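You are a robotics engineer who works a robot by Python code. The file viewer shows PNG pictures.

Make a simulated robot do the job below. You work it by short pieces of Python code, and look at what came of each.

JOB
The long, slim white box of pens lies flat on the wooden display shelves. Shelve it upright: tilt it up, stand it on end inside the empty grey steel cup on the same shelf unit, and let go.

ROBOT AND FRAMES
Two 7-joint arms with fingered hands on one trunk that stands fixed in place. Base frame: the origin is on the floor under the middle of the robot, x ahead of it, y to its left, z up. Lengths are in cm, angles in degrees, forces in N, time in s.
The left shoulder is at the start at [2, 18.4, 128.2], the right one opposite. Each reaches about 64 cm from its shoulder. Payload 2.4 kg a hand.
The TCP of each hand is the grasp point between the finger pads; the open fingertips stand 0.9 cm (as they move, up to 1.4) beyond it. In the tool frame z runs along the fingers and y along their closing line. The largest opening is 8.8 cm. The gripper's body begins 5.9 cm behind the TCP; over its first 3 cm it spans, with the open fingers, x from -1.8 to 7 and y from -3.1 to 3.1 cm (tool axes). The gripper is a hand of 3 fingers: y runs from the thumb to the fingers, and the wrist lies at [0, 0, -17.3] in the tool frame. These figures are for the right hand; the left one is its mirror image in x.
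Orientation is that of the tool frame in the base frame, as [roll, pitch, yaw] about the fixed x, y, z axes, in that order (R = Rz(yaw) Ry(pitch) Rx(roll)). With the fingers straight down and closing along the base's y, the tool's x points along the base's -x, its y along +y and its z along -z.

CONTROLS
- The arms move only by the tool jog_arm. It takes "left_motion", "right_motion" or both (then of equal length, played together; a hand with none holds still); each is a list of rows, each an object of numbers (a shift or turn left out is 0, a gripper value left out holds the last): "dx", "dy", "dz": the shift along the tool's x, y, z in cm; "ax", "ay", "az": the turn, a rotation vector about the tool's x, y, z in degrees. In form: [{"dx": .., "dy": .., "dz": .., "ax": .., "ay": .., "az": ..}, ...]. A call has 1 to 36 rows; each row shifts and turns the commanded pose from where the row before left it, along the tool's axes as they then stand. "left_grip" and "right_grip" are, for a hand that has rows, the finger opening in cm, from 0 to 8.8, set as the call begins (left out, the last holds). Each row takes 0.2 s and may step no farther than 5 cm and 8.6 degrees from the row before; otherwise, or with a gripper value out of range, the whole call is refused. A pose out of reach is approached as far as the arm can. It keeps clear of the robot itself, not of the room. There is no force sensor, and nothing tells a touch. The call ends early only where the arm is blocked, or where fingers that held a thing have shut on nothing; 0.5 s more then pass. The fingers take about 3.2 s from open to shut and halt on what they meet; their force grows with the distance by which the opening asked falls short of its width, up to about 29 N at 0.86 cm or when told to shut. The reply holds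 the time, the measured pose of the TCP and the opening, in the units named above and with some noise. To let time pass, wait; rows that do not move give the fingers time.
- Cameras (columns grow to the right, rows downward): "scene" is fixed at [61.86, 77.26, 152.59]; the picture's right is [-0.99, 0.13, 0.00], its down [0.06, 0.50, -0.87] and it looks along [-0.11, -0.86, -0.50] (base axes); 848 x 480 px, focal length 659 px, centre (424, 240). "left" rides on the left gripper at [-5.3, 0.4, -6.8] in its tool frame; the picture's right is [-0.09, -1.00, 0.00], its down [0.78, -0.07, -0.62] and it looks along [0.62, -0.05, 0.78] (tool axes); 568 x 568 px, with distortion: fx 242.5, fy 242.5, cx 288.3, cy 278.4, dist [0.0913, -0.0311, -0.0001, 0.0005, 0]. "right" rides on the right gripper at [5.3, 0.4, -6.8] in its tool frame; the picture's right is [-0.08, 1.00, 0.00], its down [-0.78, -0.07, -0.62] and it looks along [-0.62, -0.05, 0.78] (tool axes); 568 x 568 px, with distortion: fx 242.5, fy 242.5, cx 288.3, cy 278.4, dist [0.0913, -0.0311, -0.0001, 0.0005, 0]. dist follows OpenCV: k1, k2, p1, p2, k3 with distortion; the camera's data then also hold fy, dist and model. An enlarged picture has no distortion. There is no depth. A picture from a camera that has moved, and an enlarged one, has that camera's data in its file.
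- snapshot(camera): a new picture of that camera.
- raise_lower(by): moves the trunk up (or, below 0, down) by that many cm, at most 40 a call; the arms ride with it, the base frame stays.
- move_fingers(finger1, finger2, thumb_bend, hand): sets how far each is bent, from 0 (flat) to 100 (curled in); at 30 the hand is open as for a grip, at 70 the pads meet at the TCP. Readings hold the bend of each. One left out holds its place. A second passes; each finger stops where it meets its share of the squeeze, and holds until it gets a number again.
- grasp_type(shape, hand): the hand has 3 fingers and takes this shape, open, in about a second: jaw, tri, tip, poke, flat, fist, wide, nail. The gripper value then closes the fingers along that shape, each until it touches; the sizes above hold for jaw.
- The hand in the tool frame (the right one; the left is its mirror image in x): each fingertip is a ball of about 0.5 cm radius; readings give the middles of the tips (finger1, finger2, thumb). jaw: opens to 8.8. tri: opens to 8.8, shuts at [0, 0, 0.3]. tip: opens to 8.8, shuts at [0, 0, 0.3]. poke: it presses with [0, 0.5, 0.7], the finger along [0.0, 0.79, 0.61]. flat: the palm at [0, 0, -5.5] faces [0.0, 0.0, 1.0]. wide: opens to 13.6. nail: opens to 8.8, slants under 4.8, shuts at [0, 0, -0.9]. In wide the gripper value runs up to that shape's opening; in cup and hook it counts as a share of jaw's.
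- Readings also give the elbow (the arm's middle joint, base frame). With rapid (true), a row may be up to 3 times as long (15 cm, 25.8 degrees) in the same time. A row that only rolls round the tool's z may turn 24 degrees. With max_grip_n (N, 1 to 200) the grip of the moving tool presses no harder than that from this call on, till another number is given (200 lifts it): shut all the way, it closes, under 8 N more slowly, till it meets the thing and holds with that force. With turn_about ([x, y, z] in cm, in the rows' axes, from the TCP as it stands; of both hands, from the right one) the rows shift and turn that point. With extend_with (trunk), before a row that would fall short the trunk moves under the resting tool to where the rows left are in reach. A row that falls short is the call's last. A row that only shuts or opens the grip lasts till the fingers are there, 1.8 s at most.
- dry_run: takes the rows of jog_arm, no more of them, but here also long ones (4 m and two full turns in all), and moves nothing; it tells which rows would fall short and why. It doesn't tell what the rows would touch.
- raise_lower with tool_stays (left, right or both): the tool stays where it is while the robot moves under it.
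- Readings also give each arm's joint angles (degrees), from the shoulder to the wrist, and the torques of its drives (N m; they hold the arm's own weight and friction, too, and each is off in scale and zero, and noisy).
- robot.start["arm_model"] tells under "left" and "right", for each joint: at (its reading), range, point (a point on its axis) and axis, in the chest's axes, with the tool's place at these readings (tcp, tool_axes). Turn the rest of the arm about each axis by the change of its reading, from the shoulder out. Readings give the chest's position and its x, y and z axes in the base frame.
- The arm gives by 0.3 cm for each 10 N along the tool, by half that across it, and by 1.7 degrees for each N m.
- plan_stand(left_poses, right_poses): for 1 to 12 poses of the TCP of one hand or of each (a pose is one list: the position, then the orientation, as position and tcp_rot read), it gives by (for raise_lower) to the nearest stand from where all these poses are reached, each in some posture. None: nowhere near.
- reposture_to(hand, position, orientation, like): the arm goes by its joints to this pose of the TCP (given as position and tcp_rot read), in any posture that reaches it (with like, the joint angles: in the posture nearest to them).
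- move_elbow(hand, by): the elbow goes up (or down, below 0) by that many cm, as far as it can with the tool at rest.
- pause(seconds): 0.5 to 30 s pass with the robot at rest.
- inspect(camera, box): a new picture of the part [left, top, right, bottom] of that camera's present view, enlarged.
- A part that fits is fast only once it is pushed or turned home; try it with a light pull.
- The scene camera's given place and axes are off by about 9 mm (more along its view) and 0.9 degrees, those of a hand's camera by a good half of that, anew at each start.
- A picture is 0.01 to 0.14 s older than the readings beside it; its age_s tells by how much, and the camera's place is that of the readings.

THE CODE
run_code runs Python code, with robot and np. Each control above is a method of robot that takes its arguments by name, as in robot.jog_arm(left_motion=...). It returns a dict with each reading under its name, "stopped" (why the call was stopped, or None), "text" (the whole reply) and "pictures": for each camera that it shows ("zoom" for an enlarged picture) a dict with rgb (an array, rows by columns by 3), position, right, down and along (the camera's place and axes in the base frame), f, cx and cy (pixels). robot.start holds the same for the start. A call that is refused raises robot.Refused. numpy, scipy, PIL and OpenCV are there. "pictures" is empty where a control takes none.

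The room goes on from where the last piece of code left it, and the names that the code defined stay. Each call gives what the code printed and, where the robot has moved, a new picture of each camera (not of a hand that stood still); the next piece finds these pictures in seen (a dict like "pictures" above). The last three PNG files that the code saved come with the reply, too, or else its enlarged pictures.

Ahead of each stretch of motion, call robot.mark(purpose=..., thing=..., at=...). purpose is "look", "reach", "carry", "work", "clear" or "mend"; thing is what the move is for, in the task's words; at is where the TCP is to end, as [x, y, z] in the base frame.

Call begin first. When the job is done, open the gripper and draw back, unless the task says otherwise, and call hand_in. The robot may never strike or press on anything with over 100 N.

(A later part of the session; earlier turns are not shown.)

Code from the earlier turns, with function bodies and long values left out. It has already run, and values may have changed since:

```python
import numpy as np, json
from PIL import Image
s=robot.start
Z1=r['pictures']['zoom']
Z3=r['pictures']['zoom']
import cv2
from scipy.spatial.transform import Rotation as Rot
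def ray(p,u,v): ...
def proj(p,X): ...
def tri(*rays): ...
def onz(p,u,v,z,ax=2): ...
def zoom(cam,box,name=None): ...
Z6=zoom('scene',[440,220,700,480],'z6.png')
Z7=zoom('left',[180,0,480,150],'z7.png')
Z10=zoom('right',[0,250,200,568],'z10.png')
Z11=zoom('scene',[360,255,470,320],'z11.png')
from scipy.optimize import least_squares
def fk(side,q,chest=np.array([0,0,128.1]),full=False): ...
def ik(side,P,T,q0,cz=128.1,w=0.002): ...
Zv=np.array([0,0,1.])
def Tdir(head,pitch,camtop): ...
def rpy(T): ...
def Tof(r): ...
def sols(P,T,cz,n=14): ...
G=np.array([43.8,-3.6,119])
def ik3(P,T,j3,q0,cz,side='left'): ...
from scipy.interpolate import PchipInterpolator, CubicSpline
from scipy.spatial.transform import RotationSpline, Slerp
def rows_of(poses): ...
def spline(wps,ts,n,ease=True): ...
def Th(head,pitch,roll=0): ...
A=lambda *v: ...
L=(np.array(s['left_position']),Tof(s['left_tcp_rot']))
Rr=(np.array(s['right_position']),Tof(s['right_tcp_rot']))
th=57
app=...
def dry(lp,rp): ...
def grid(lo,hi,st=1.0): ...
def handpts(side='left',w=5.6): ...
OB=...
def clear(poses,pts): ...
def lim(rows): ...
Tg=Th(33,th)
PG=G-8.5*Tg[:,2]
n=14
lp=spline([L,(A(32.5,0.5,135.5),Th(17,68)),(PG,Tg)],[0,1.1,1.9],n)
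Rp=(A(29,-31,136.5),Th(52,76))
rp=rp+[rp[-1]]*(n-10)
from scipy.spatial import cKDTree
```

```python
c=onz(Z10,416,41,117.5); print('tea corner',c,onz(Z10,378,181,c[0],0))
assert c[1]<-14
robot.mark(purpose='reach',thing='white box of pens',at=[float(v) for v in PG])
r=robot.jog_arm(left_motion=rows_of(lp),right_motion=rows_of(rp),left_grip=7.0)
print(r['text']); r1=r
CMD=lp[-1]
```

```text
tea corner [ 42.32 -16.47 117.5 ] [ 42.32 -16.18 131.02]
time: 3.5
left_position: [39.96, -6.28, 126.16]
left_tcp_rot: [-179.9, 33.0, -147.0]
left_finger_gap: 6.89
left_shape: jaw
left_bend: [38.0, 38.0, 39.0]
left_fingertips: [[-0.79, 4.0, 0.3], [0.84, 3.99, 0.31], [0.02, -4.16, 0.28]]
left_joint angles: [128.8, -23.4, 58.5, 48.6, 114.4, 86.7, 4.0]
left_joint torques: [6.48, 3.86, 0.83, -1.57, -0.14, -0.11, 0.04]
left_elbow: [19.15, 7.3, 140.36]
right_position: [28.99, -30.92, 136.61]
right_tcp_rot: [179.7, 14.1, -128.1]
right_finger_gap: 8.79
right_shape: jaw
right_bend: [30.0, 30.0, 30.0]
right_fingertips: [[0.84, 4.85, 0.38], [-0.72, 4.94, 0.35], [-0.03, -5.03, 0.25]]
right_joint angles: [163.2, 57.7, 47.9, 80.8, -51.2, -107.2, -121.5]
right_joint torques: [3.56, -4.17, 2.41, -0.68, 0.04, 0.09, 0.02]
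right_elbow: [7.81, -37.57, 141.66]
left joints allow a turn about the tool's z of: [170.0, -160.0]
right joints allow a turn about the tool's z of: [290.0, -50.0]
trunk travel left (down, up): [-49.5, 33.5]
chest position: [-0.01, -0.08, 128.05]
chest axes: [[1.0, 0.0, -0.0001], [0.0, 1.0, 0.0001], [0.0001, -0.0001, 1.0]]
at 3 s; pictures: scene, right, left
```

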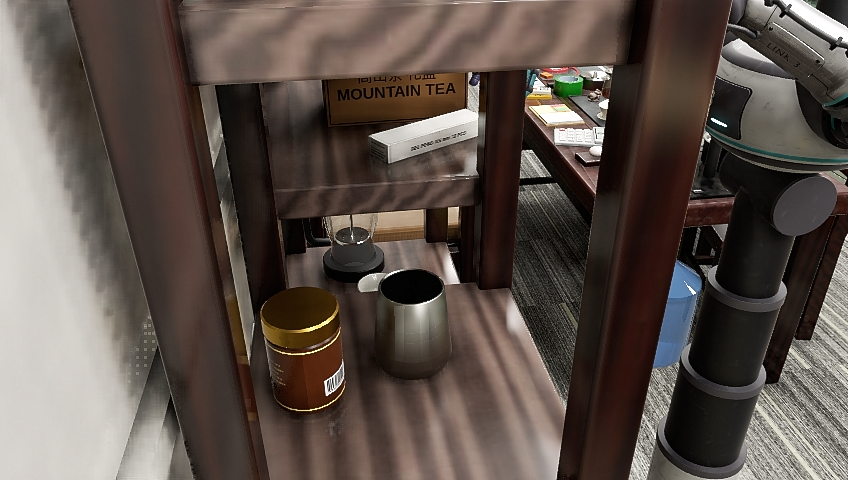

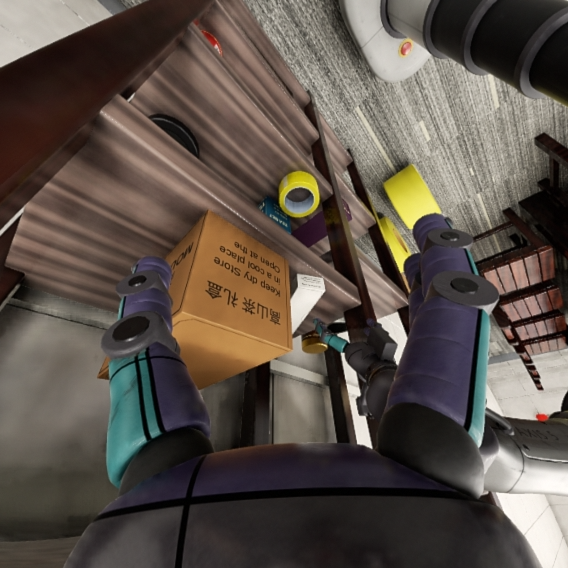

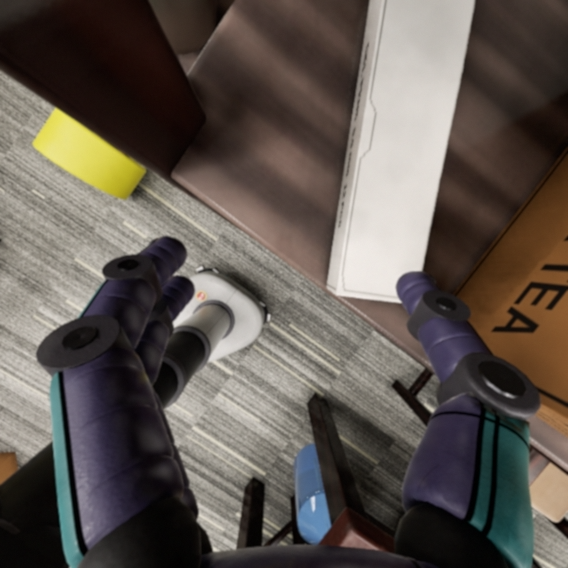

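```python
S1,R1,L1=seen['scene'],seen['right'],seen['left']
Za=zoom('left',[240,0,560,320],'za.png')
Zb=zoom('scene',[340,80,520,190],'zb.png')
Zc=zoom('right',[260,240,400,380],'zc.png')
print({a:b for a,b in L1.items() if a!='rgb'})
```

```text
{'position': array([ 40.44,  -5.47, 134.71]), 'right': array([ 0.6 , -0.8 ,  0.05]), 'down': array([-0.8, -0.6,  0.1]), 'along': array([-0.05, -0.1 , -0.99]), 'f': 242.5, 'cx': 288.3, 'cy': 278.4, 'fy': 242.5, 'dist': array([ 0.09, -0.03, -0.  ,  0.  ,  0.  ]), 'model': 'radial', 'age_s': 0.026}
at 3 s; pictures: za.png, zb.png, zc.png
```

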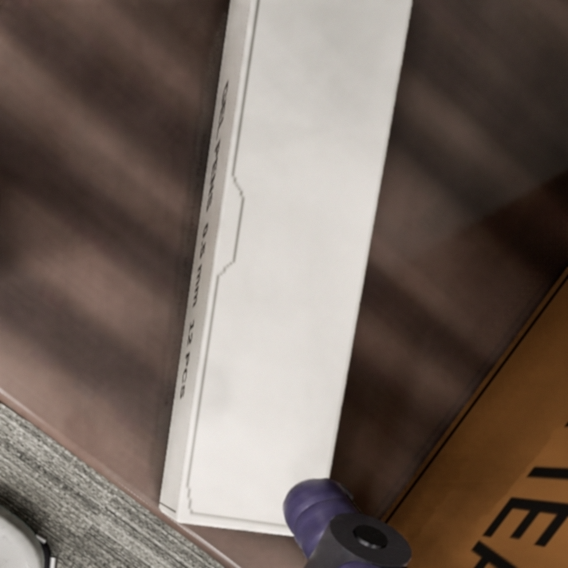

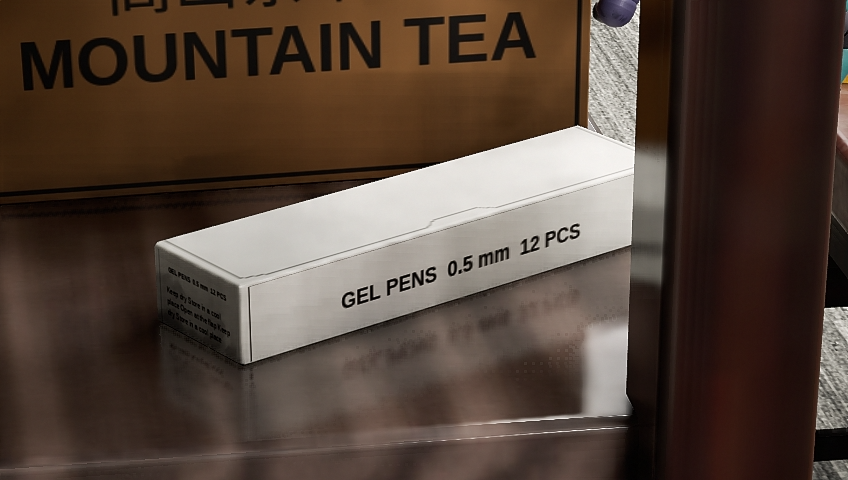

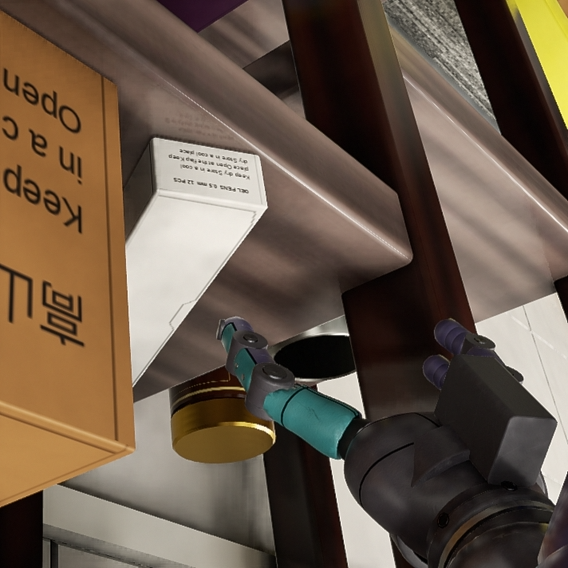

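```python
Zd=zoom('right',[295,305,385,365],'zd.png')
Ze=zoom('left',[120,140,260,330],'ze.png')
Zf=zoom('left',[310,230,480,400],'zf.png')
def tips(r,side):
    T=Tof(r[side+'_tcp_rot']); return np.array(r[side+'_fingertips'])@T.T+np.array(r[side+'_position'])
print(tips(r1,'left'))
print(proj(Zd,tips(r1,'left')),proj(Ze,tips(r1,'left')),proj(Zf,tips(r1,'left')),proj(Zb,tips(r1,'right')))
print(Zd['f'],Ze['f'],Zf['f'])
```

```text
[[ 38.48  -2.47 126.33]
 [ 37.34  -3.22 125.44]
 [ 42.34  -9.7  125.92]]
[[462.5  280.73]
 [482.5  220.19]
 [144.86 220.  ]] [[214.13 317.45]
 [243.56 430.23]
 [909.19 425.6 ]] [[-464.29   58.96]
 [-431.54  184.47]
 [ 309.22  179.31]] [[1053.01 -435.5 ]
 [1042.15 -441.74]
 [ 790.7  -462.57]]
1552.9 739.8 823.3
at 3 s; pictures: zd.png, ze.png, zf.png
```

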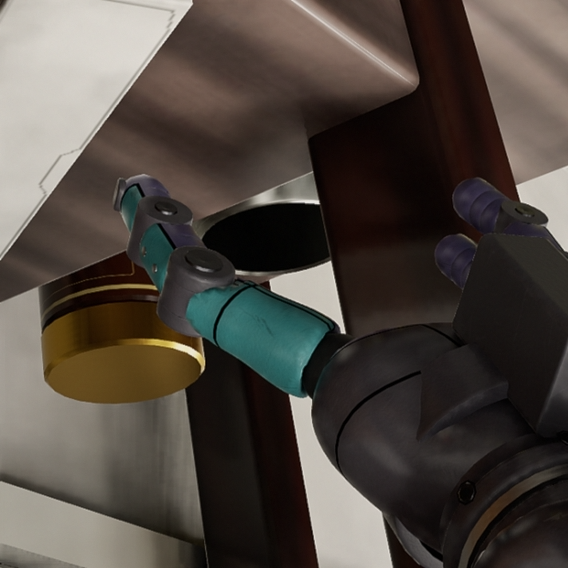

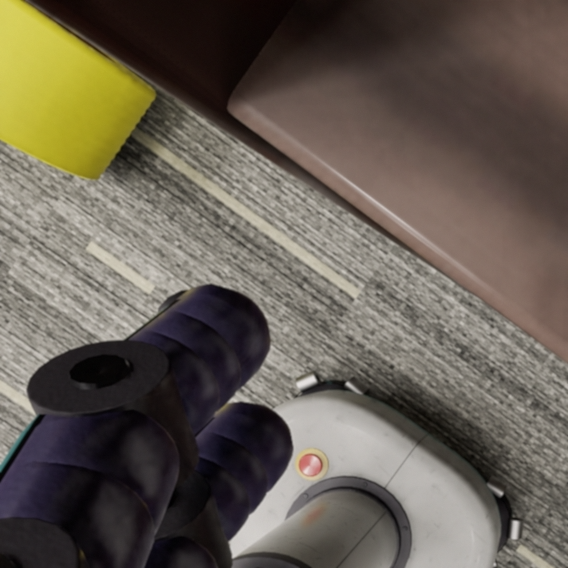

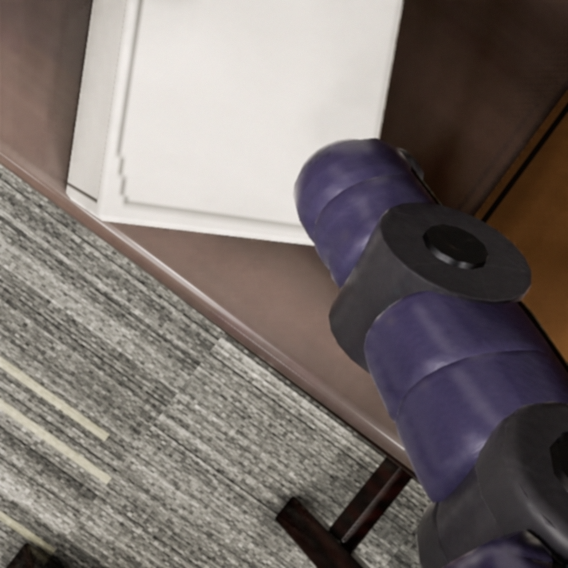

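```python
def corr(p,e):
    B=np.stack([p['right'],p['down'],p['along']],1)
    B2=B@Rot.from_rotvec(np.radians(e[3:])).as_matrix()
    q=dict(p); q['position']=np.array(p['position'])+B@e[:3]; q['right'],q['down'],q['along']=B2.T
    return q
par={'scene':np.zeros(6),'right':np.zeros(6),'left':np.zeros(6),'dim':A(16.7,4.4,3),'zr':A(117.5),'b0':A(40.7,-5.6,33),'b1':A(42,-11,30),
     'tea':A(42.3,-16.4,131),'rc':A(40.5,2.7),'lc':A(41,7,103),'cup':A(55.7,18.8,112.8,3.3)}
def bc(v,b,nm):
    x,y,h=v[b]; a=A(np.cos(np.radians(h)),np.sin(np.radians(h)),0); nn=np.cross(Zv,a); Lx,W,H=v['dim']
    return A(x,y,v['zr'][0])+a*(Lx if nm[0]=='F' else 0)+nn*(W/2 if nm[1]=='L' else -W/2)+Zv*(H if nm[2]=='T' else 0)
obs=[]
def ob(cam,p,fn,uv,sg=2.5): obs.append((cam,p,fn,A(*uv),sg))
for cam,p,b,d in [('left',Za,'b1',{'NLT':(178,522),'NLB':(160,507)}),('scene',Zb,'b1',{'FRT':(156,242),'FLT':(244,280),'FLB':(245,365),'FRB':(159,324),'NRT':(577,125)}),
   ('right',Zc,'b1',{'NRB':(151,137),'NLB':(259,154),'NLT':(267,208),'NRT':(157,193)}),('scene',Z1,'b0',{'FRT':(189,214),'FLT':(270,248),'FRB':(191,281),'FLB':(270,316)}),
   ('right',Z3,'b0',{'FRT':(365,433),'FLT':(451,396),'NRT':(149,216),'NLT':(249,159),'NRB':(148,176),'NLB':(240,120)})]:
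    for nm,uv in d.items(): ob(cam,p,lambda v,b=b,nm=nm:bc(v,b,nm),uv)
ob('right',Z10,lambda v:A(*v['tea'][:2],v['zr'][0]),(416,41));ob('right',Zc,lambda v:A(*v['tea'][:2],v['zr'][0]),(117,82))
ob('right',Z10,lambda v:v['tea'],(378,181));ob('right',Zc,lambda v:v['tea'],(134,450))
for cam,p,uv in [('right',Z3,(405,121)),('right',Zc,(412,260)),('left',Ze,(230,103))]: ob(cam,p,lambda v:A(*v['rc'],v['zr'][0]-0.1),uv,4)
for cam,p,uv in [('scene',Z6,(312,126)),('left',Z7,(354,65))]: ob(cam,p,lambda v:v['lc'],uv,3)
tl=tips(r1,'left')
for cam,p,i,uv,sg in [('left',Ze,0,(218,337),10),('left',Ze,1,(245,450),10),('left',Zf,2,(348,191),10),('right',Zd,0,(455,255),6),('right',Zd,1,(472,198),6),('right',Zd,2,(143,198),6)]:
    ob(cam,p,lambda v,i=i:tl[i],uv,sg)
lines=[('left',Za,lambda v:(bc(v,'b1','NRT'),bc(v,'b1','FRT')),[(413,0),(330,478)]),('left',Za,lambda v:(bc(v,'b1','NLB'),bc(v,'b1','FLB')),[(230,0)]),('left',Zf,lambda v:(bc(v,'b1','NLT'),bc(v,'b1','NRT')),[(312,245)])]
g=cv2.GaussianBlur(cv2.cvtColor(Z11['rgb'],cv2.COLOR_RGB2GRAY),(0,0),1.0)
m=(g<22).astype(np.uint8); nn_,lab=cv2.connectedComponents(m); mm=(lab==lab[240,400]).astype(np.uint8)
cs=max(cv2.findContours(mm,cv2.RETR_EXTERNAL,cv2.CHAIN_APPROX_NONE)[0],key=len)[:,0]
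print(cv2.fitEllipse(cs))
circ=[('scene',Z11,cs[::len(cs)//12],0.05),('right',Zd,[(203,236),(225,218),(260,206),(300,203),(319,205),(328,258),(290,269),(250,272)],0.15)]
keys=list(par)
def unpack(x):
    v={};i=0
    for k in keys: v[k]=x[i:i+len(par[k])]; i+=len(par[k])
    return v
extra=[]
def res(x):
    v=unpack(x); o=[]
    for cam,p,fn,uv,sg in obs: o+=list((proj(corr(p,v[cam]),fn(v))[0]-uv)/sg)
    for cam,p,fn,uvs in lines:
        a,b=proj(corr(p,v[cam]),np.array(fn(v))); d=(b-a)/np.linalg.norm(b-a)
        for uv in uvs: w=A(*uv)-a; o.append((w[0]*d[1]-w[1]*d[0])/2.)
    for cam,p,uvs,sg in circ:
        q=corr(p,v[cam])
        for uv in uvs: o.append((np.linalg.norm(onz(q,*uv,v['cup'][2])[:2]-v['cup'][:2])-v['cup'][3])/sg)
    for f in extra: o+=list(f(v))
    o+=list(v['scene']/A(.55,.55,1,.6,.6,.6))+list(v['left']/A(.3,.3,.5,.35,.35,.35))+list(v['right']/A(.3,.3,.5,.35,.35,.35))
    return np.array(o)
def solve():
    global keys
    keys=list(par)
    r=least_squares(res,np.concatenate([par[k] for k in keys]))
    v=unpack(r.x); sd=unpack(np.sqrt(np.diag(np.linalg.inv(r.jac.T@r.jac))))
    for k in keys: print(k,v[k],'+-',sd[k])
    print('rms',np.sqrt(np.mean(r.fun**2)),r.fun.round(1)); return v
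V=solve()
for nm in ['NLT','NRT','FLT','FRT']: print(nm,bc(V,'b1',nm))
```

```text
((397.4191589355469, 237.25198364257812), (251.04702758789062, 450.66802978515625), 88.50784301757812)
scene [0.15 0.47 0.31 0.32 0.65 0.91] +- [0.38 0.33 0.67 0.22 0.25 0.27]
right [-0.15  0.39 -0.31 -0.09  0.35  0.21] +- [0.15 0.15 0.27 0.23 0.21 0.23]
left [-0.21 -0.21  0.42 -0.13 -0.15 -0.11] +- [0.08 0.07 0.1  0.27 0.31 0.26]
dim [16.81  4.4   2.6 ] +- [0.14 0.05 0.05]
zr [118.66] +- [0.11]
b0 [40.89 -5.58 32.89] +- [0.08 0.08 0.36]
b1 [ 41.76 -11.01  30.29] +- [0.06 0.08 0.3 ]
tea [ 41.81 -16.01 132.02] +- [0.09 0.13 0.12]
rc [40.43  2.6 ] +- [0.09 0.11]
lc [ 40.77   7.8  103.65] +- [0.19 0.32 0.43]
cup [ 54.91  18.94 112.76   3.26] +- [0.15 0.22 0.15 0.03]
rms 0.48673631657545163 [-0.3  0.  -0.2  1.2 -0.  -0.6 -0.7  1.   0.1  0.4  0.5 -0.9 -0.1 -0.5  0.5 -0.5 -0.2 -0.  -0.   0.4 -0.4 -0.5  0.5 -0.2 -0.5  0.5  0.8 -0.3  0.2
  0.8 -0.3  0.6 -0.2  0.6  0.3  0.5 -0.6 -0.1  0.3  0.1  0.1 -0.3  0.6 -0.7  0.2  0.7 -0.8  0.4 -0.1 -0.3  0.   0.2  0.1  0.1 -0.   0.1 -0.2 -0.1
 -0.1  0.1 -0.1 -0.6  0.3 -0.3  0.2  0.8 -0.   0.2  0.4 -0.3 -0.3 -0.2 -0.1  0.1 -0.  -0.5  0.3 -0.5 -0.4 -0.1  0.2  0.2 -0.  -0.7  0.3 -0.2 -0.
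  0.1  0.2  0.4  0.3  0.4 -0.  -0.1  0.2  0.   0.7  0.3  0.9  0.3  0.5  1.1  1.5 -0.7 -0.7  0.8 -0.4 -0.4 -0.3 -0.5  1.3 -0.6 -0.2  1.   0.6]
NLT [ 40.65  -9.11 121.26]
NRT [ 42.87 -12.9  121.26]
FLT [ 55.17  -0.63 121.26]
FRT [ 57.39  -4.42 121.26]
at 3 s; pictures: none, as the robot has not moved
```

```python
cR=lambda p:corr(p,V['right']); cL=lambda p:corr(p,V['left']); cS=lambda p:corr(p,V['scene'])
zr=V['zr'][0]
print('tea far top',onz(cR(Z10),456,327,V['tea'][2]),'tea bottom edge',onz(cL(Za),385,522,zr),onz(cL(Za),566,268,zr),onz(cS(Zb),0,204,zr))
hd=V['b1'][2]; a=A(np.cos(np.radians(hd)),np.sin(np.radians(hd)),0); N0=A(*V['b1'][:2],zr+1.3)
for t in (35,45,55):
    print('left',t,robot.plan_stand(left_poses=[[float(v) for v in (*(N0+3.5*a),*rpy(Th(hd,t)))]])['text'])
Tl=Tof(r1['left_tcp_rot']); Pl=np.array(r1['left_position'])
for nm,u1,u2 in [('thumb hub1',(203,262),(506,380)),('thumb hub2',(165,208),(447,304)),('f1 hub2',(524,211),(127,263))]:
    X,e=tri(ray(cR(Zd),*u1),ray(cL(L1),*u2)); print(nm,Tl.T@(X-Pl),e)
def ontool(p,u,v,val,ax,P,T):
    o,d=ray(p,u,v); o=T.T@(o-P); d=T.T@d; return o+d*(val-o[ax])/d[ax]
for uv in [(540,398),(470,312),(530,430),(530,550)]: print(uv,ontool(cL(L1),*uv,-0.9,0,Pl,Tl))
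for uv in [(37,355),(103,268),(52,380),(62,550)]: print(uv,ontool(cL(L1),*uv,-1.7,0,Pl,Tl))
Zg=zoom('right',[300,290,460,450],'zg.png')
```

```text
tea far top [ 63.   -15.14 132.02] tea bottom edge [ 45.27 -16.   118.66] [ 56.   -15.3  118.66] [ 61.94 -15.62 118.66]
left 35 by: None
left 45 by: None
left 55 by: None
thumb hub1 [ 0.05 -4.29 -3.12] [0.56, 0.56]
thumb hub2 [-0.01 -4.29 -0.73] [0.47, 0.47]
f1 hub2 [0.26 5.85 0.92] [0.0, 0.0]
(540, 398) [-0.9  -4.49 -3.83]
(470, 312) [-0.9  -4.49 -1.63]
(530, 430) [-0.9  -3.85 -4.41]
(530, 550) [-0.9  -2.78 -5.84]
(37, 355) [-1.7   4.03 -4.01]
(103, 268) [-1.7   4.35 -1.87]
(52, 380) [-1.7   3.57 -4.38]
(62, 550) [-1.7   2.37 -5.97]
at 3 s; pictures: scene, zg.png
```

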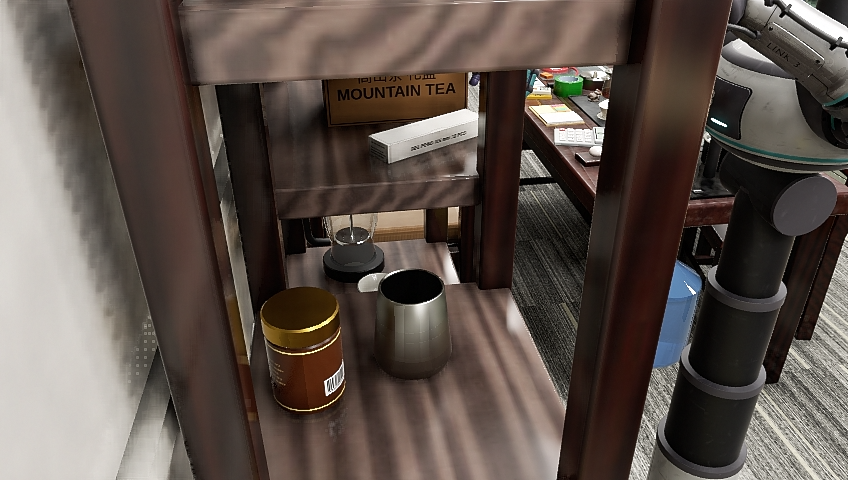

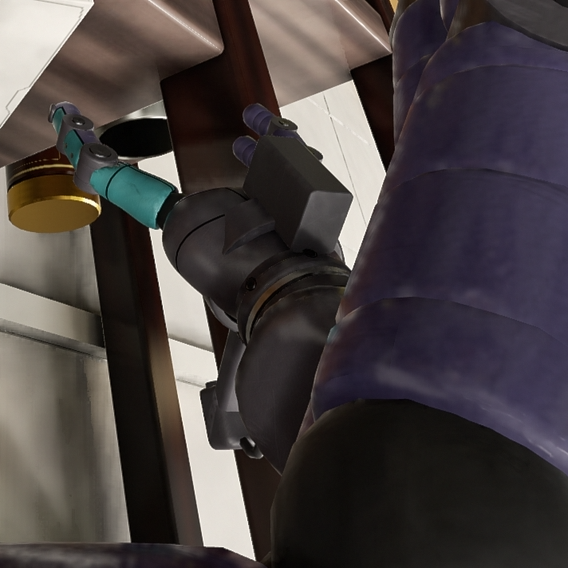

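```python
def draw(p,segs,name,scale=2,gamma=0.6,flip=False):
    im=cv2.resize((255*(p['rgb']/255.)**gamma).astype(np.uint8),None,fx=scale,fy=scale,interpolation=cv2.INTER_CUBIC)
    for X0,X1,c in segs:
        u=proj(p,np.array([X0,X1]))*scale
        cv2.line(im,tuple(int(v) for v in u[0]),tuple(int(v) for v in u[1]),c,1,cv2.LINE_AA)
    Image.fromarray(im[::-1,::-1] if flip else im).save(name)
W=lambda *v: Pl+Tl@A(*v)
segs=[(W(0,0,0),W(0,0,-17.3),(0,128,255)),(W(0,0,-6.8),W(-5.3,0.4,-6.8),(255,255,0)),(W(0,0,-5.9),W(7,0,-5.9),(255,0,0)),(W(0,0,-8.9),W(7,0,-8.9),(255,0,0)),(W(0,-3.1,-5.9),W(0,3.1,-5.9),(0,255,0)),(W(0,-3.1,-8.9),W(0,3.1,-8.9),(0,255,0)),(W(0,0,-8.9),W(-7,0,-8.9),(255,0,255)),(W(0,0,-11.8),W(7,0,-11.8),(255,0,0)),(W(0,-3.1,-11.8),W(0,3.1,-11.8),(0,255,0))]
draw(cR(Zg),segs,'o.png',flip=True)
```

```text
at 3 s; pictures: o.png
```

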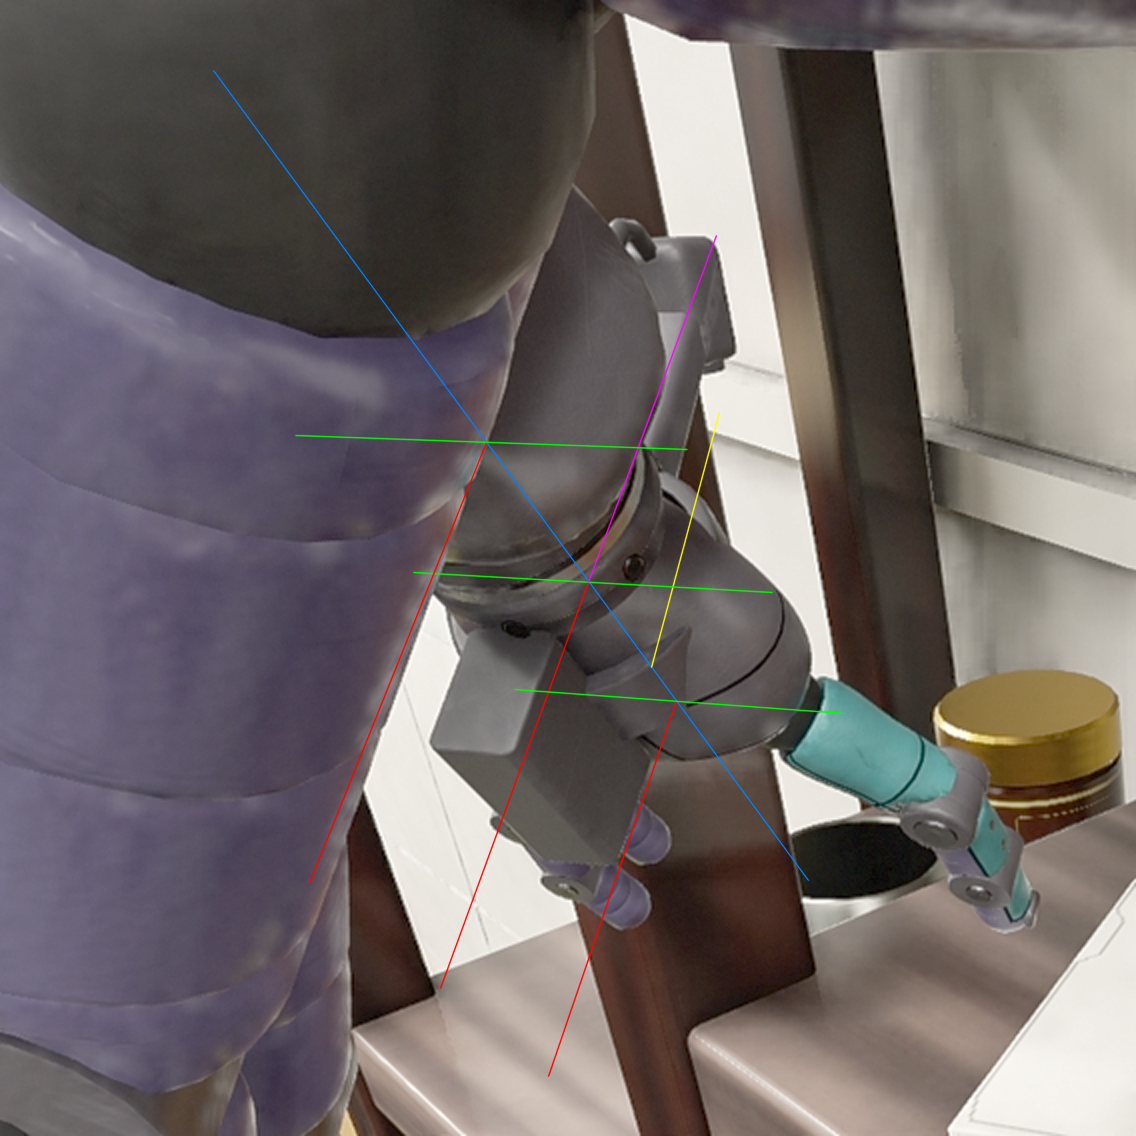

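```python
def handpts(side='left',gap=7):
    w=gap/2+1.2
    rear=grid([-3.3,-3.3,-20],[3.3,3.3,-9],0.8); rear=rear[np.hypot(rear[:,0],rear[:,1])<3.5]
    p=np.vstack([grid([-1.7,gap/2,-6],[1.7,w,0.9],.6),grid([-1,-w,-6],[1,-gap/2,0.9],.6),grid([-1.8,-3.1,-9],[1.8,3.1,-5.5]),grid([0,-2.2,-9.5],[7,2.2,-5.9]),grid([-4.2,-1,-10],[0,1,-5.5]),rear])
    if side=='left': p[:,0]*=-1
    return p
OB.update({'midpost':([40.3,2.6,0],[45,7.8,200]),'rshelf':([40.3,-41,114.5],[72,5,118.7]),'lshelf':([40.3,5,99],[72,41,103.7]),'tea':([41.8,-36,118],[64,-15.7,132.1])})
dR=6.0; thR=70
GR=N0+dR*a+A(0,0,0.15); TgR=Th(hd,thR)
PGR=GR-7.5*TgR[:,2]
print(GR,PGR)
CR=rp[-1]; CL=lp[-1]
Hxy=A(33.5,-1.0); hR=52; hL=hR-90; phi=18; dL=12.8
HR=(A(*Hxy,122.5),Th(hR,thR-90))
HL=(A(*Hxy,122.5+dL-dR),Th(hL,phi))
WL=(HL[0]+A(-2.5,10,1),Th(hL+8,phi))
n=16
lp2=spline([CL,(A(32.5,-1,128.5),Th(10,44)),WL],[0,1,2.3],13); lp2+= [lp2[-1]]*(n-13)
rp2=spline([CR,(A(33,-18,135),Th(40,73)),(A(39,-11.2,131.5),Th(33,71)),(PGR,TgR)],[0,1.3,2.2,3],n)
print(clear(lp2,handpts()),'\n',clear(rp2,handpts('right',7)),'\n',clear([(GR,TgR)],handpts('right',6.6)))
def hh(lp,rp,gl=7,gr=7): return np.array([cKDTree(handpts('left',gl)@a[1].T+a[0]).query(handpts('right',gr)@b[1].T+b[0])[0].min() for a,b in zip(lp,rp)])
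print(hh(lp2,rp2),lim(rows_of(lp2)),lim(rows_of(rp2)))
carR=spline([(GR,TgR),(GR+A(-0.8,0,3),Th(hd+1,thR-6)),(A(39,-5.5,124.5),Th(hd+10,28)),HR],[0,0.8,2.2,3.8],16)
print(clear(carR,handpts('right',4.4)),lim(rows_of(carR)),hh([WL]*17,carR,7,4.4))
LP=lp2[::2]+[WL]*9+[HL,HL]+spline([HL,(A(34,12,128),Th(-20,phi)),(A(54.9,18.9,127),Th(-5,phi))],[0,1,2.3],6)[1:]+[(A(54.9,18.9,116.5),Th(-5,phi))]
RP=rp2[::2]+carR[::2]+[HR,(HR[0]-6*HR[1][:,2],HR[1])]
print(len(LP),dry(LP,RP)['text'])
def sim(side,poses,q):
    q=np.array(q,float)
    for P,T in poses:
        q,e=ik(side,P,T,q,128.05); print(q.round(0),round(e,2),fk(side,q,full=True)[2][[3,5]].round(0).tolist())
sim('right',RP,r1['right_joint angles']); print(); sim('left',lp2[::2]+LP[18:],r1['left_joint angles'])
```

```text
[ 46.94  -7.98 120.11] [ 44.73  -9.27 127.16]
{'midpost': (3.9, 1), 'leftpost': (24.0, 13), 'rshelf': (6.1, 0), 'lshelf': (22.4, 0), 'lupper': (9.0, 3), 'tea': (4.4, 0), 'rpost': (26.1, 0)} 
 {'midpost': (6.9, 16), 'leftpost': (41.3, 16), 'rshelf': (7.0, 16), 'lshelf': (24.6, 16), 'lupper': (12.5, 13), 'tea': (0.5, 12), 'rpost': (9.5, 0)} 
 {'midpost': (5.9, 0), 'leftpost': (40.2, 0), 'rshelf': (0.0, 0), 'lshelf': (17.9, 0), 'lupper': (13.4, 0), 'tea': (1.9, 0), 'rpost': (25.2, 0)}
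[13.2  12.54 11.45 10.73 10.75 10.7   9.91  9.88  9.76  9.24  9.81 11.22 12.68 13.8  14.15 14.55 14.92] (np.float64(1.9338225603934598), np.float64(8.100175945989946)) (np.float64(2.822802354967556), np.float64(2.284058511474731))
{'midpost': (5.0, 9), 'leftpost': (35.8, 16), 'rshelf': (0.0, 0), 'lshelf': (15.8, 16), 'lupper': (13.4, 0), 'tea': (1.9, 5), 'rpost': (23.2, 7)} (np.float64(2.053657997582825), np.float64(9.835736733828295)) [16.47 16.47 16.42 16.29 16.08 15.62 14.68 13.3  11.82 10.77  9.79  8.72  7.71  6.92  6.4   6.14  6.04]
27 left hand would fall short: row 6, 7, 8, 9, 10, 11, 12, 13, 14, 15, 16, 17, 18, 21, 22 (row 6: joint 4 at its end (1 is at the shoulder); short by 2.8 cm and 12.0 degrees; another posture of the arm reaches the last pose; with extend_with the robot looks for a place from which the rows are in reach)
left fingertips at the last pose, as now bent (base frame): [[55.8, 22.8, 117.2], [55.3, 22.8, 115.7], [54.9, 14.7, 116.5]]
right fingertips at the last pose, as now bent (base frame): [[26.5, -1.8, 119.9], [26.1, -2.2, 121.4], [34.1, -8.2, 120.6]]
[ 163.   57.   48.   80.  -51. -107. -122.] 0.0 [[8.0, -38.0, 142.0], [26.0, -34.0, 153.0]]
[ 163.   56.   48.   85.  -49. -103. -115.] 0.0 [[8.0, -37.0, 142.0], [27.0, -32.0, 153.0]]
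[ 162.   52.   49.   89.  -47.  -97. -106.] 0.0 [[9.0, -36.0, 143.0], [27.0, -28.0, 153.0]]
[159.  46.  50.  91. -45. -89. -97.] 0.0 [[10.0, -34.0, 144.0], [28.0, -24.0, 152.0]]
[155.  38.  51.  90. -44. -82. -89.] 0.0 [[12.0, -31.0, 146.0], [30.0, -19.0, 151.0]]
[148.  29.  51.  85. -44. -74. -84.] 0.0 [[15.0, -28.0, 146.0], [33.0, -15.0, 149.0]]
[142.  23.  51.  79. -45. -70. -83.] 0.0 [[17.0, -26.0, 145.0], [36.0, -13.0, 147.0]]
[136.  19.  51.  72. -45. -68. -84.] 0.0 [[19.0, -24.0, 144.0], [38.0, -13.0, 145.0]]
[132.  17.  50.  68. -46. -67. -85.] 0.0 [[20.0, -23.0, 143.0], [40.0, -12.0, 143.0]]
[123.  14.  48.  66. -49. -58. -84.] 0.0 [[23.0, -22.0, 139.0], [42.0, -11.0, 136.0]]
[125.  15.  48.  68. -49. -57. -84.] 0.0 [[22.0, -23.0, 140.0], [41.0, -11.0, 138.0]]
[128.  18.  48.  74. -50. -54. -82.] 0.0 [[21.0, -24.0, 141.0], [40.0, -12.0, 139.0]]
[136.  24.  45.  92. -57. -38. -74.] 0.0 [[19.0, -27.0, 143.0], [36.0, -13.0, 138.0]]
[ 133.   40.   53.  116. -104.  -28.  -38.] 0.0 [[17.0, -32.0, 140.0], [30.0, -15.0, 135.0]]
[ 109.   54.   74.  131. -150.  -33.  -15.] 0.0 [[17.0, -36.0, 133.0], [26.0, -16.0, 130.0]]
[  51.   51.  124.  136. -164.  -34.  -35.] 0.01 [[16.0, -36.0, 119.0], [24.0, -16.0, 125.0]]
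[  24.   38.  142.  133. -164.  -20.  -58.] 0.0 [[12.0, -32.0, 111.0], [23.0, -15.0, 120.0]]
[  17.   32.  142.  128. -164.   -7.  -67.] 0.0 [[10.0, -30.0, 109.0], [23.0, -14.0, 117.0]]
[  17.   32.  142.  128. -164.   -7.  -67.] 0.0 [[10.0, -30.0, 109.0], [23.0, -14.0, 117.0]]
[   5.   46.  147.  135. -124.    5. -105.] 0.02 [[6.0, -35.0, 111.0], [20.0, -18.0, 115.0]]

[129. -23.  59.  49. 114.  87.   4.] 0.0 [[19.0, 7.0, 140.0], [32.0, -11.0, 141.0]]
[136. -16.  62.  69. 112.  82.  11.] 0.0 [[18.0, 10.0, 143.0], [29.0, -10.0, 141.0]]
[144.  -7.  65.  91. 107.  77.  16.] 0.0 [[16.0, 13.0, 147.0], [24.0, -7.0, 141.0]]
[151.   3.  66. 111.  98.  70.  19.] 0.0 [[15.0, 17.0, 149.0], [20.0, -3.0, 141.0]]
[154.  17.  65. 130.  80.  64.  22.] 0.0 [[13.0, 23.0, 149.0], [18.0, 4.0, 139.0]]
[154.  35.  59. 144.  59.  57.  19.] 0.18 [[12.0, 30.0, 146.0], [17.0, 10.0, 138.0]]
[170.  40.  35. 144.  43.  31.  18.] 1.98 [[7.0, 33.0, 147.0], [18.0, 16.0, 138.0]]
[170.  47.  32. 144.  40.  28.  13.] 2.16 [[7.0, 35.0, 145.0], [19.0, 17.0, 137.0]]
[170.  47.  32. 144.  40.  28.  13.] 2.16 [[7.0, 35.0, 145.0], [19.0, 17.0, 137.0]]
[146.  28.  53. 137.  25.  42.  30.] 0.0 [[16.0, 28.0, 146.0], [21.0, 9.0, 135.0]]
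[146.  28.  53. 137.  25.  42.  30.] 0.0 [[16.0, 28.0, 146.0], [21.0, 9.0, 135.0]]
[149.  36.  48. 142.  25.  44.  28.] 0.0 [[14.0, 31.0, 145.0], [20.0, 12.0, 134.0]]
[164.  35.  29. 144.  18.  37.  39.] 1.09 [[10.0, 31.0, 147.0], [20.0, 16.0, 134.0]]
[170.  34.  17. 144.  12.  36.  46.] 1.44 [[8.0, 31.0, 148.0], [20.0, 18.0, 134.0]]
[161.  34.  15. 134.   9.  38.  46.] 0.0 [[11.0, 31.0, 146.0], [24.0, 20.0, 133.0]]
[147.  29.  19. 110.  10.  30.  47.] 0.0 [[16.0, 29.0, 145.0], [32.0, 21.0, 133.0]]
[136.  21.  20.  88.  14.  21.  48.] 0.0 [[20.0, 26.0, 143.0], [38.0, 20.0, 132.0]]
[117.  25.  26.  87.  -2.  34.  55.] 0.0 [[23.0, 28.0, 136.0], [38.0, 20.0, 122.0]]
at 3 s; pictures: scene
```

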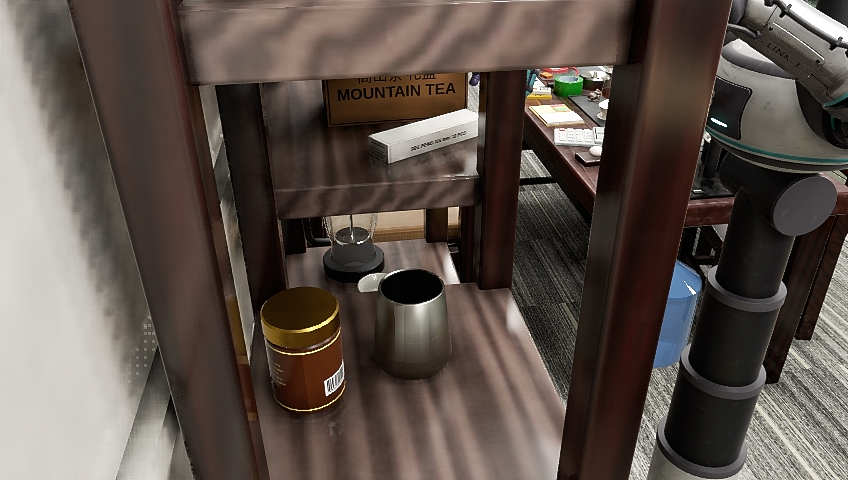

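```python
for uv in [(0,541),(70,537)]: print(onz(cR(R1),*uv,71,0),onz(cR(R1),*uv,40.5,0))
Zh=zoom('right',[0,440,128,568]); draw(Zh,[],'zh.png',1,flip=True)
thR=75
TgR=Th(hd,thR); PGR=GR-7*TgR[:,2]
Hxy=A(35.5,-3.0); hR=41; hL=hR-90; phi=18
HR=(A(*Hxy,124),Th(hR,thR-90))
HL=(A(*Hxy,124+dL-dR),Th(hL,phi))
WL=(A(32,4.5,132),Th(hL-7,phi+3))
n=18
lp2=spline([CL,(A(34,-1.5,129),Th(0,43)),WL],[0,1,2.4],16); lp2+= [lp2[-1]]*(n-16)
rp2=spline([CR,(A(33,-17.5,135.5),Th(40,75)),(A(39.5,-9.3,132.5),Th(32,75)),(PGR,TgR)],[0,1.25,2.2,3],n)
print(clear(lp2,handpts()),'\n',clear(rp2,handpts('right',7)),'\n',clear([(GR,TgR)],handpts('right',6.6)))
print(hh(lp2,rp2),lim(rows_of(lp2)),lim(rows_of(rp2)))
carR=spline([(GR,TgR),(GR+A(-0.8,0.2,3),Th(hd+1,thR-6)),(A(40.5,-5.5,125),Th(hd+6,30)),HR],[0,0.8,2.3,3.9],18)
print(clear(carR,handpts('right',4.4)),lim(rows_of(carR)),hh([WL]*19,carR,7,4.4),hh([HL],[HR],6,4.4),clear([HL],handpts('left',6)))
toC=spline([HL,(A(34.8,5,130),Th(hL,phi)),(A(38.5,14,128.5),Th(-38,phi)),(A(54.9,18.9,127),Th(-15,phi))],[0,0.8,1.6,3.2],8)
print(clear(toC,handpts('left',2.6)))
LP=lp2[::2]+[WL]*10+[HL,HL]+toC[1:]+[(A(54.9,18.9,116.5),Th(-15,phi))]
RP=rp2[::2]+carR[::2]+[HR,(HR[0]-5*HR[1][:,2],HR[1])]
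print(len(LP),dry(LP,RP)['text'])
sim('right',RP[8:],r1['right_joint angles']); print(); sim('left',lp2[::2]+LP[20:],r1['left_joint angles'])
```

```text
[ 71.   -29.02 146.87] [ 40.5  -33.64 143.83]
[ 71.   -22.52 146.91] [ 40.5  -31.41 143.84]
{'midpost': (3.6, 18), 'leftpost': (21.8, 18), 'rshelf': (6.1, 0), 'lshelf': (22.4, 0), 'lupper': (7.8, 9), 'tea': (4.4, 0), 'rpost': (26.1, 0)} 
 {'midpost': (6.5, 18), 'leftpost': (40.9, 18), 'rshelf': (6.9, 18), 'lshelf': (24.3, 18), 'lupper': (10.9, 13), 'tea': (1.5, 18), 'rpost': (9.5, 0)} 
 {'midpost': (5.9, 0), 'leftpost': (40.2, 0), 'rshelf': (0.1, 0), 'lshelf': (17.9, 0), 'lupper': (12.5, 0), 'tea': (1.9, 0), 'rpost': (25.5, 0)}
[13.2  12.7  11.94 11.13 10.87 10.56  9.66  8.45  7.79  6.68  5.48  5.25  6.43  8.26  9.79 11.09 11.68 12.09 12.4 ] (np.float64(1.3723094631116517), np.float64(8.149779048966643)) (np.float64(2.875616030637793), np.float64(2.1630965505506654))
{'midpost': (4.4, 11), 'leftpost': (37.0, 18), 'rshelf': (0.1, 0), 'lshelf': (17.5, 18), 'lupper': (12.5, 0), 'tea': (1.9, 1), 'rpost': (23.8, 8)} (np.float64(1.3958068472374185), np.float64(8.74052600690052)) [13.8  13.79 13.73 13.6  13.42 13.21 12.84 11.97 10.98  9.98  9.32  8.82  8.39  8.03  7.69  7.39  7.16  6.97  6.84] [3.7] {'midpost': (3.1, 0), 'leftpost': (27.5, 0), 'rshelf': (10.3, 0), 'lshelf': (25.8, 0), 'lupper': (7.1, 0), 'tea': (12.6, 0), 'rpost': (34.1, 0)}
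{'midpost': (2.5, 3), 'leftpost': (10.3, 7), 'rshelf': (10.2, 2), 'lshelf': (21.0, 8), 'lupper': (4.3, 6), 'tea': (12.6, 0), 'rpost': (34.9, 0)}
31 every row is in reach
left fingertips at the last pose, as now bent (base frame): [[56.5, 22.5, 117.2], [56.0, 22.7, 115.7], [54.1, 14.8, 116.5]]
right fingertips at the last pose, as now bent (base frame): [[29.0, -2.0, 122.1], [28.7, -2.2, 123.6], [35.3, -9.6, 122.8]]
[132.  13.  53.  60. -44. -77. -87.] 0.0 [[21.0, -22.0, 143.0], [40.0, -11.0, 145.0]]
[128.  12.  52.  56. -45. -76. -88.] 0.0 [[22.0, -21.0, 141.0], [42.0, -11.0, 144.0]]
[120.  10.  50.  58. -48. -66. -87.] 0.0 [[24.0, -21.0, 139.0], [43.0, -10.0, 137.0]]
[122.  11.  50.  60. -48. -65. -86.] 0.0 [[23.0, -21.0, 139.0], [43.0, -10.0, 138.0]]
[125.  14.  51.  64. -48. -63. -85.] 0.0 [[22.0, -22.0, 140.0], [41.0, -11.0, 139.0]]
[130.  19.  50.  78. -52. -52. -80.] 0.0 [[21.0, -24.0, 142.0], [39.0, -12.0, 139.0]]
[140.  26.  43. 100. -64. -30. -66.] 0.0 [[18.0, -27.0, 144.0], [34.0, -13.0, 138.0]]
[ 127.   43.   60.  119. -119.  -33.  -26.] 0.0 [[18.0, -33.0, 139.0], [29.0, -14.0, 134.0]]
[ 108.   52.   75.  130. -157.  -39.   -7.] 0.0 [[18.0, -36.0, 133.0], [26.0, -15.0, 130.0]]
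[  48.   46.  130.  135. -164.  -45.  -39.] 0.01 [[17.0, -34.0, 117.0], [24.0, -15.0, 126.0]]
[  25.   33.  147.  135. -164.  -35.  -60.] 0.46 [[13.0, -30.0, 110.0], [23.0, -15.0, 122.0]]
[  21.   32.  147.  131. -164.  -23.  -65.] 1.45 [[12.0, -30.0, 109.0], [24.0, -15.0, 120.0]]
[  21.   32.  147.  131. -164.  -23.  -65.] 1.45 [[12.0, -30.0, 109.0], [24.0, -15.0, 120.0]]
[  18.   46.  147.  137. -164.  -16.  -56.] 3.51 [[10.0, -35.0, 112.0], [22.0, -18.0, 120.0]]

[129. -23.  59.  49. 114.  87.   4.] 0.0 [[19.0, 7.0, 140.0], [32.0, -11.0, 141.0]]
[135. -16.  62.  66. 111.  81.   8.] 0.0 [[19.0, 10.0, 143.0], [30.0, -10.0, 141.0]]
[141.  -8.  64.  85. 106.  75.  11.] 0.0 [[17.0, 13.0, 146.0], [26.0, -7.0, 141.0]]
[147.   1.  66. 103.  99.  68.  12.] 0.0 [[16.0, 16.0, 148.0], [23.0, -4.0, 141.0]]
[150.  13.  66. 118.  87.  60.  10.] 0.0 [[15.0, 21.0, 148.0], [20.0, 1.0, 141.0]]
[149.  27.  65. 130.  74.  51.   4.] 0.0 [[14.0, 27.0, 147.0], [20.0, 7.0, 140.0]]
[148.  42.  62. 135.  66.  38.  -9.] 0.0 [[13.0, 33.0, 144.0], [20.0, 12.0, 139.0]]
[148.  51.  56. 135.  70.  23. -27.] 0.0 [[12.0, 36.0, 142.0], [22.0, 16.0, 139.0]]
[146.  56.  56. 133.  87.  16. -54.] 0.0 [[12.0, 37.0, 140.0], [23.0, 18.0, 138.0]]
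[146.  56.  56. 133.  87.  16. -54.] 0.0 [[12.0, 37.0, 140.0], [23.0, 18.0, 138.0]]
[119.  38.  79. 126.  45.  36. -14.] 0.0 [[20.0, 31.0, 138.0], [25.0, 9.0, 136.0]]
[119.  38.  79. 126.  45.  36. -14.] 0.0 [[20.0, 31.0, 138.0], [25.0, 9.0, 136.0]]
[121.  44.  78. 129.  47.  33. -17.] 0.0 [[19.0, 33.0, 137.0], [24.0, 12.0, 136.0]]
[124.  54.  72. 132.  52.  27. -26.] 0.0 [[16.0, 36.0, 137.0], [24.0, 16.0, 136.0]]
[129.  65.  65. 133.  62.  24. -40.] 0.0 [[12.0, 39.0, 135.0], [24.0, 20.0, 135.0]]
[129.  72.  62. 128.  65.  24. -48.] 0.0 [[10.0, 40.0, 133.0], [26.0, 24.0, 134.0]]
[123.  68.  64. 121.  55.  25. -39.] 0.0 [[12.0, 40.0, 133.0], [28.0, 25.0, 133.0]]
[118.  61.  66. 109.  50.  25. -33.] 0.0 [[14.0, 38.0, 133.0], [32.0, 25.0, 133.0]]
[113.  53.  68.  96.  48.  25. -30.] 0.0 [[17.0, 36.0, 134.0], [36.0, 24.0, 133.0]]
[111.  46.  68.  85.  49.  24. -30.] 0.0 [[20.0, 34.0, 134.0], [39.0, 23.0, 132.0]]
[ 84.  47.  84.  83.  19.  23. -16.] 0.0 [[20.0, 34.0, 126.0], [39.0, 23.0, 122.0]]
at 3 s; pictures: scene, zh.png
```

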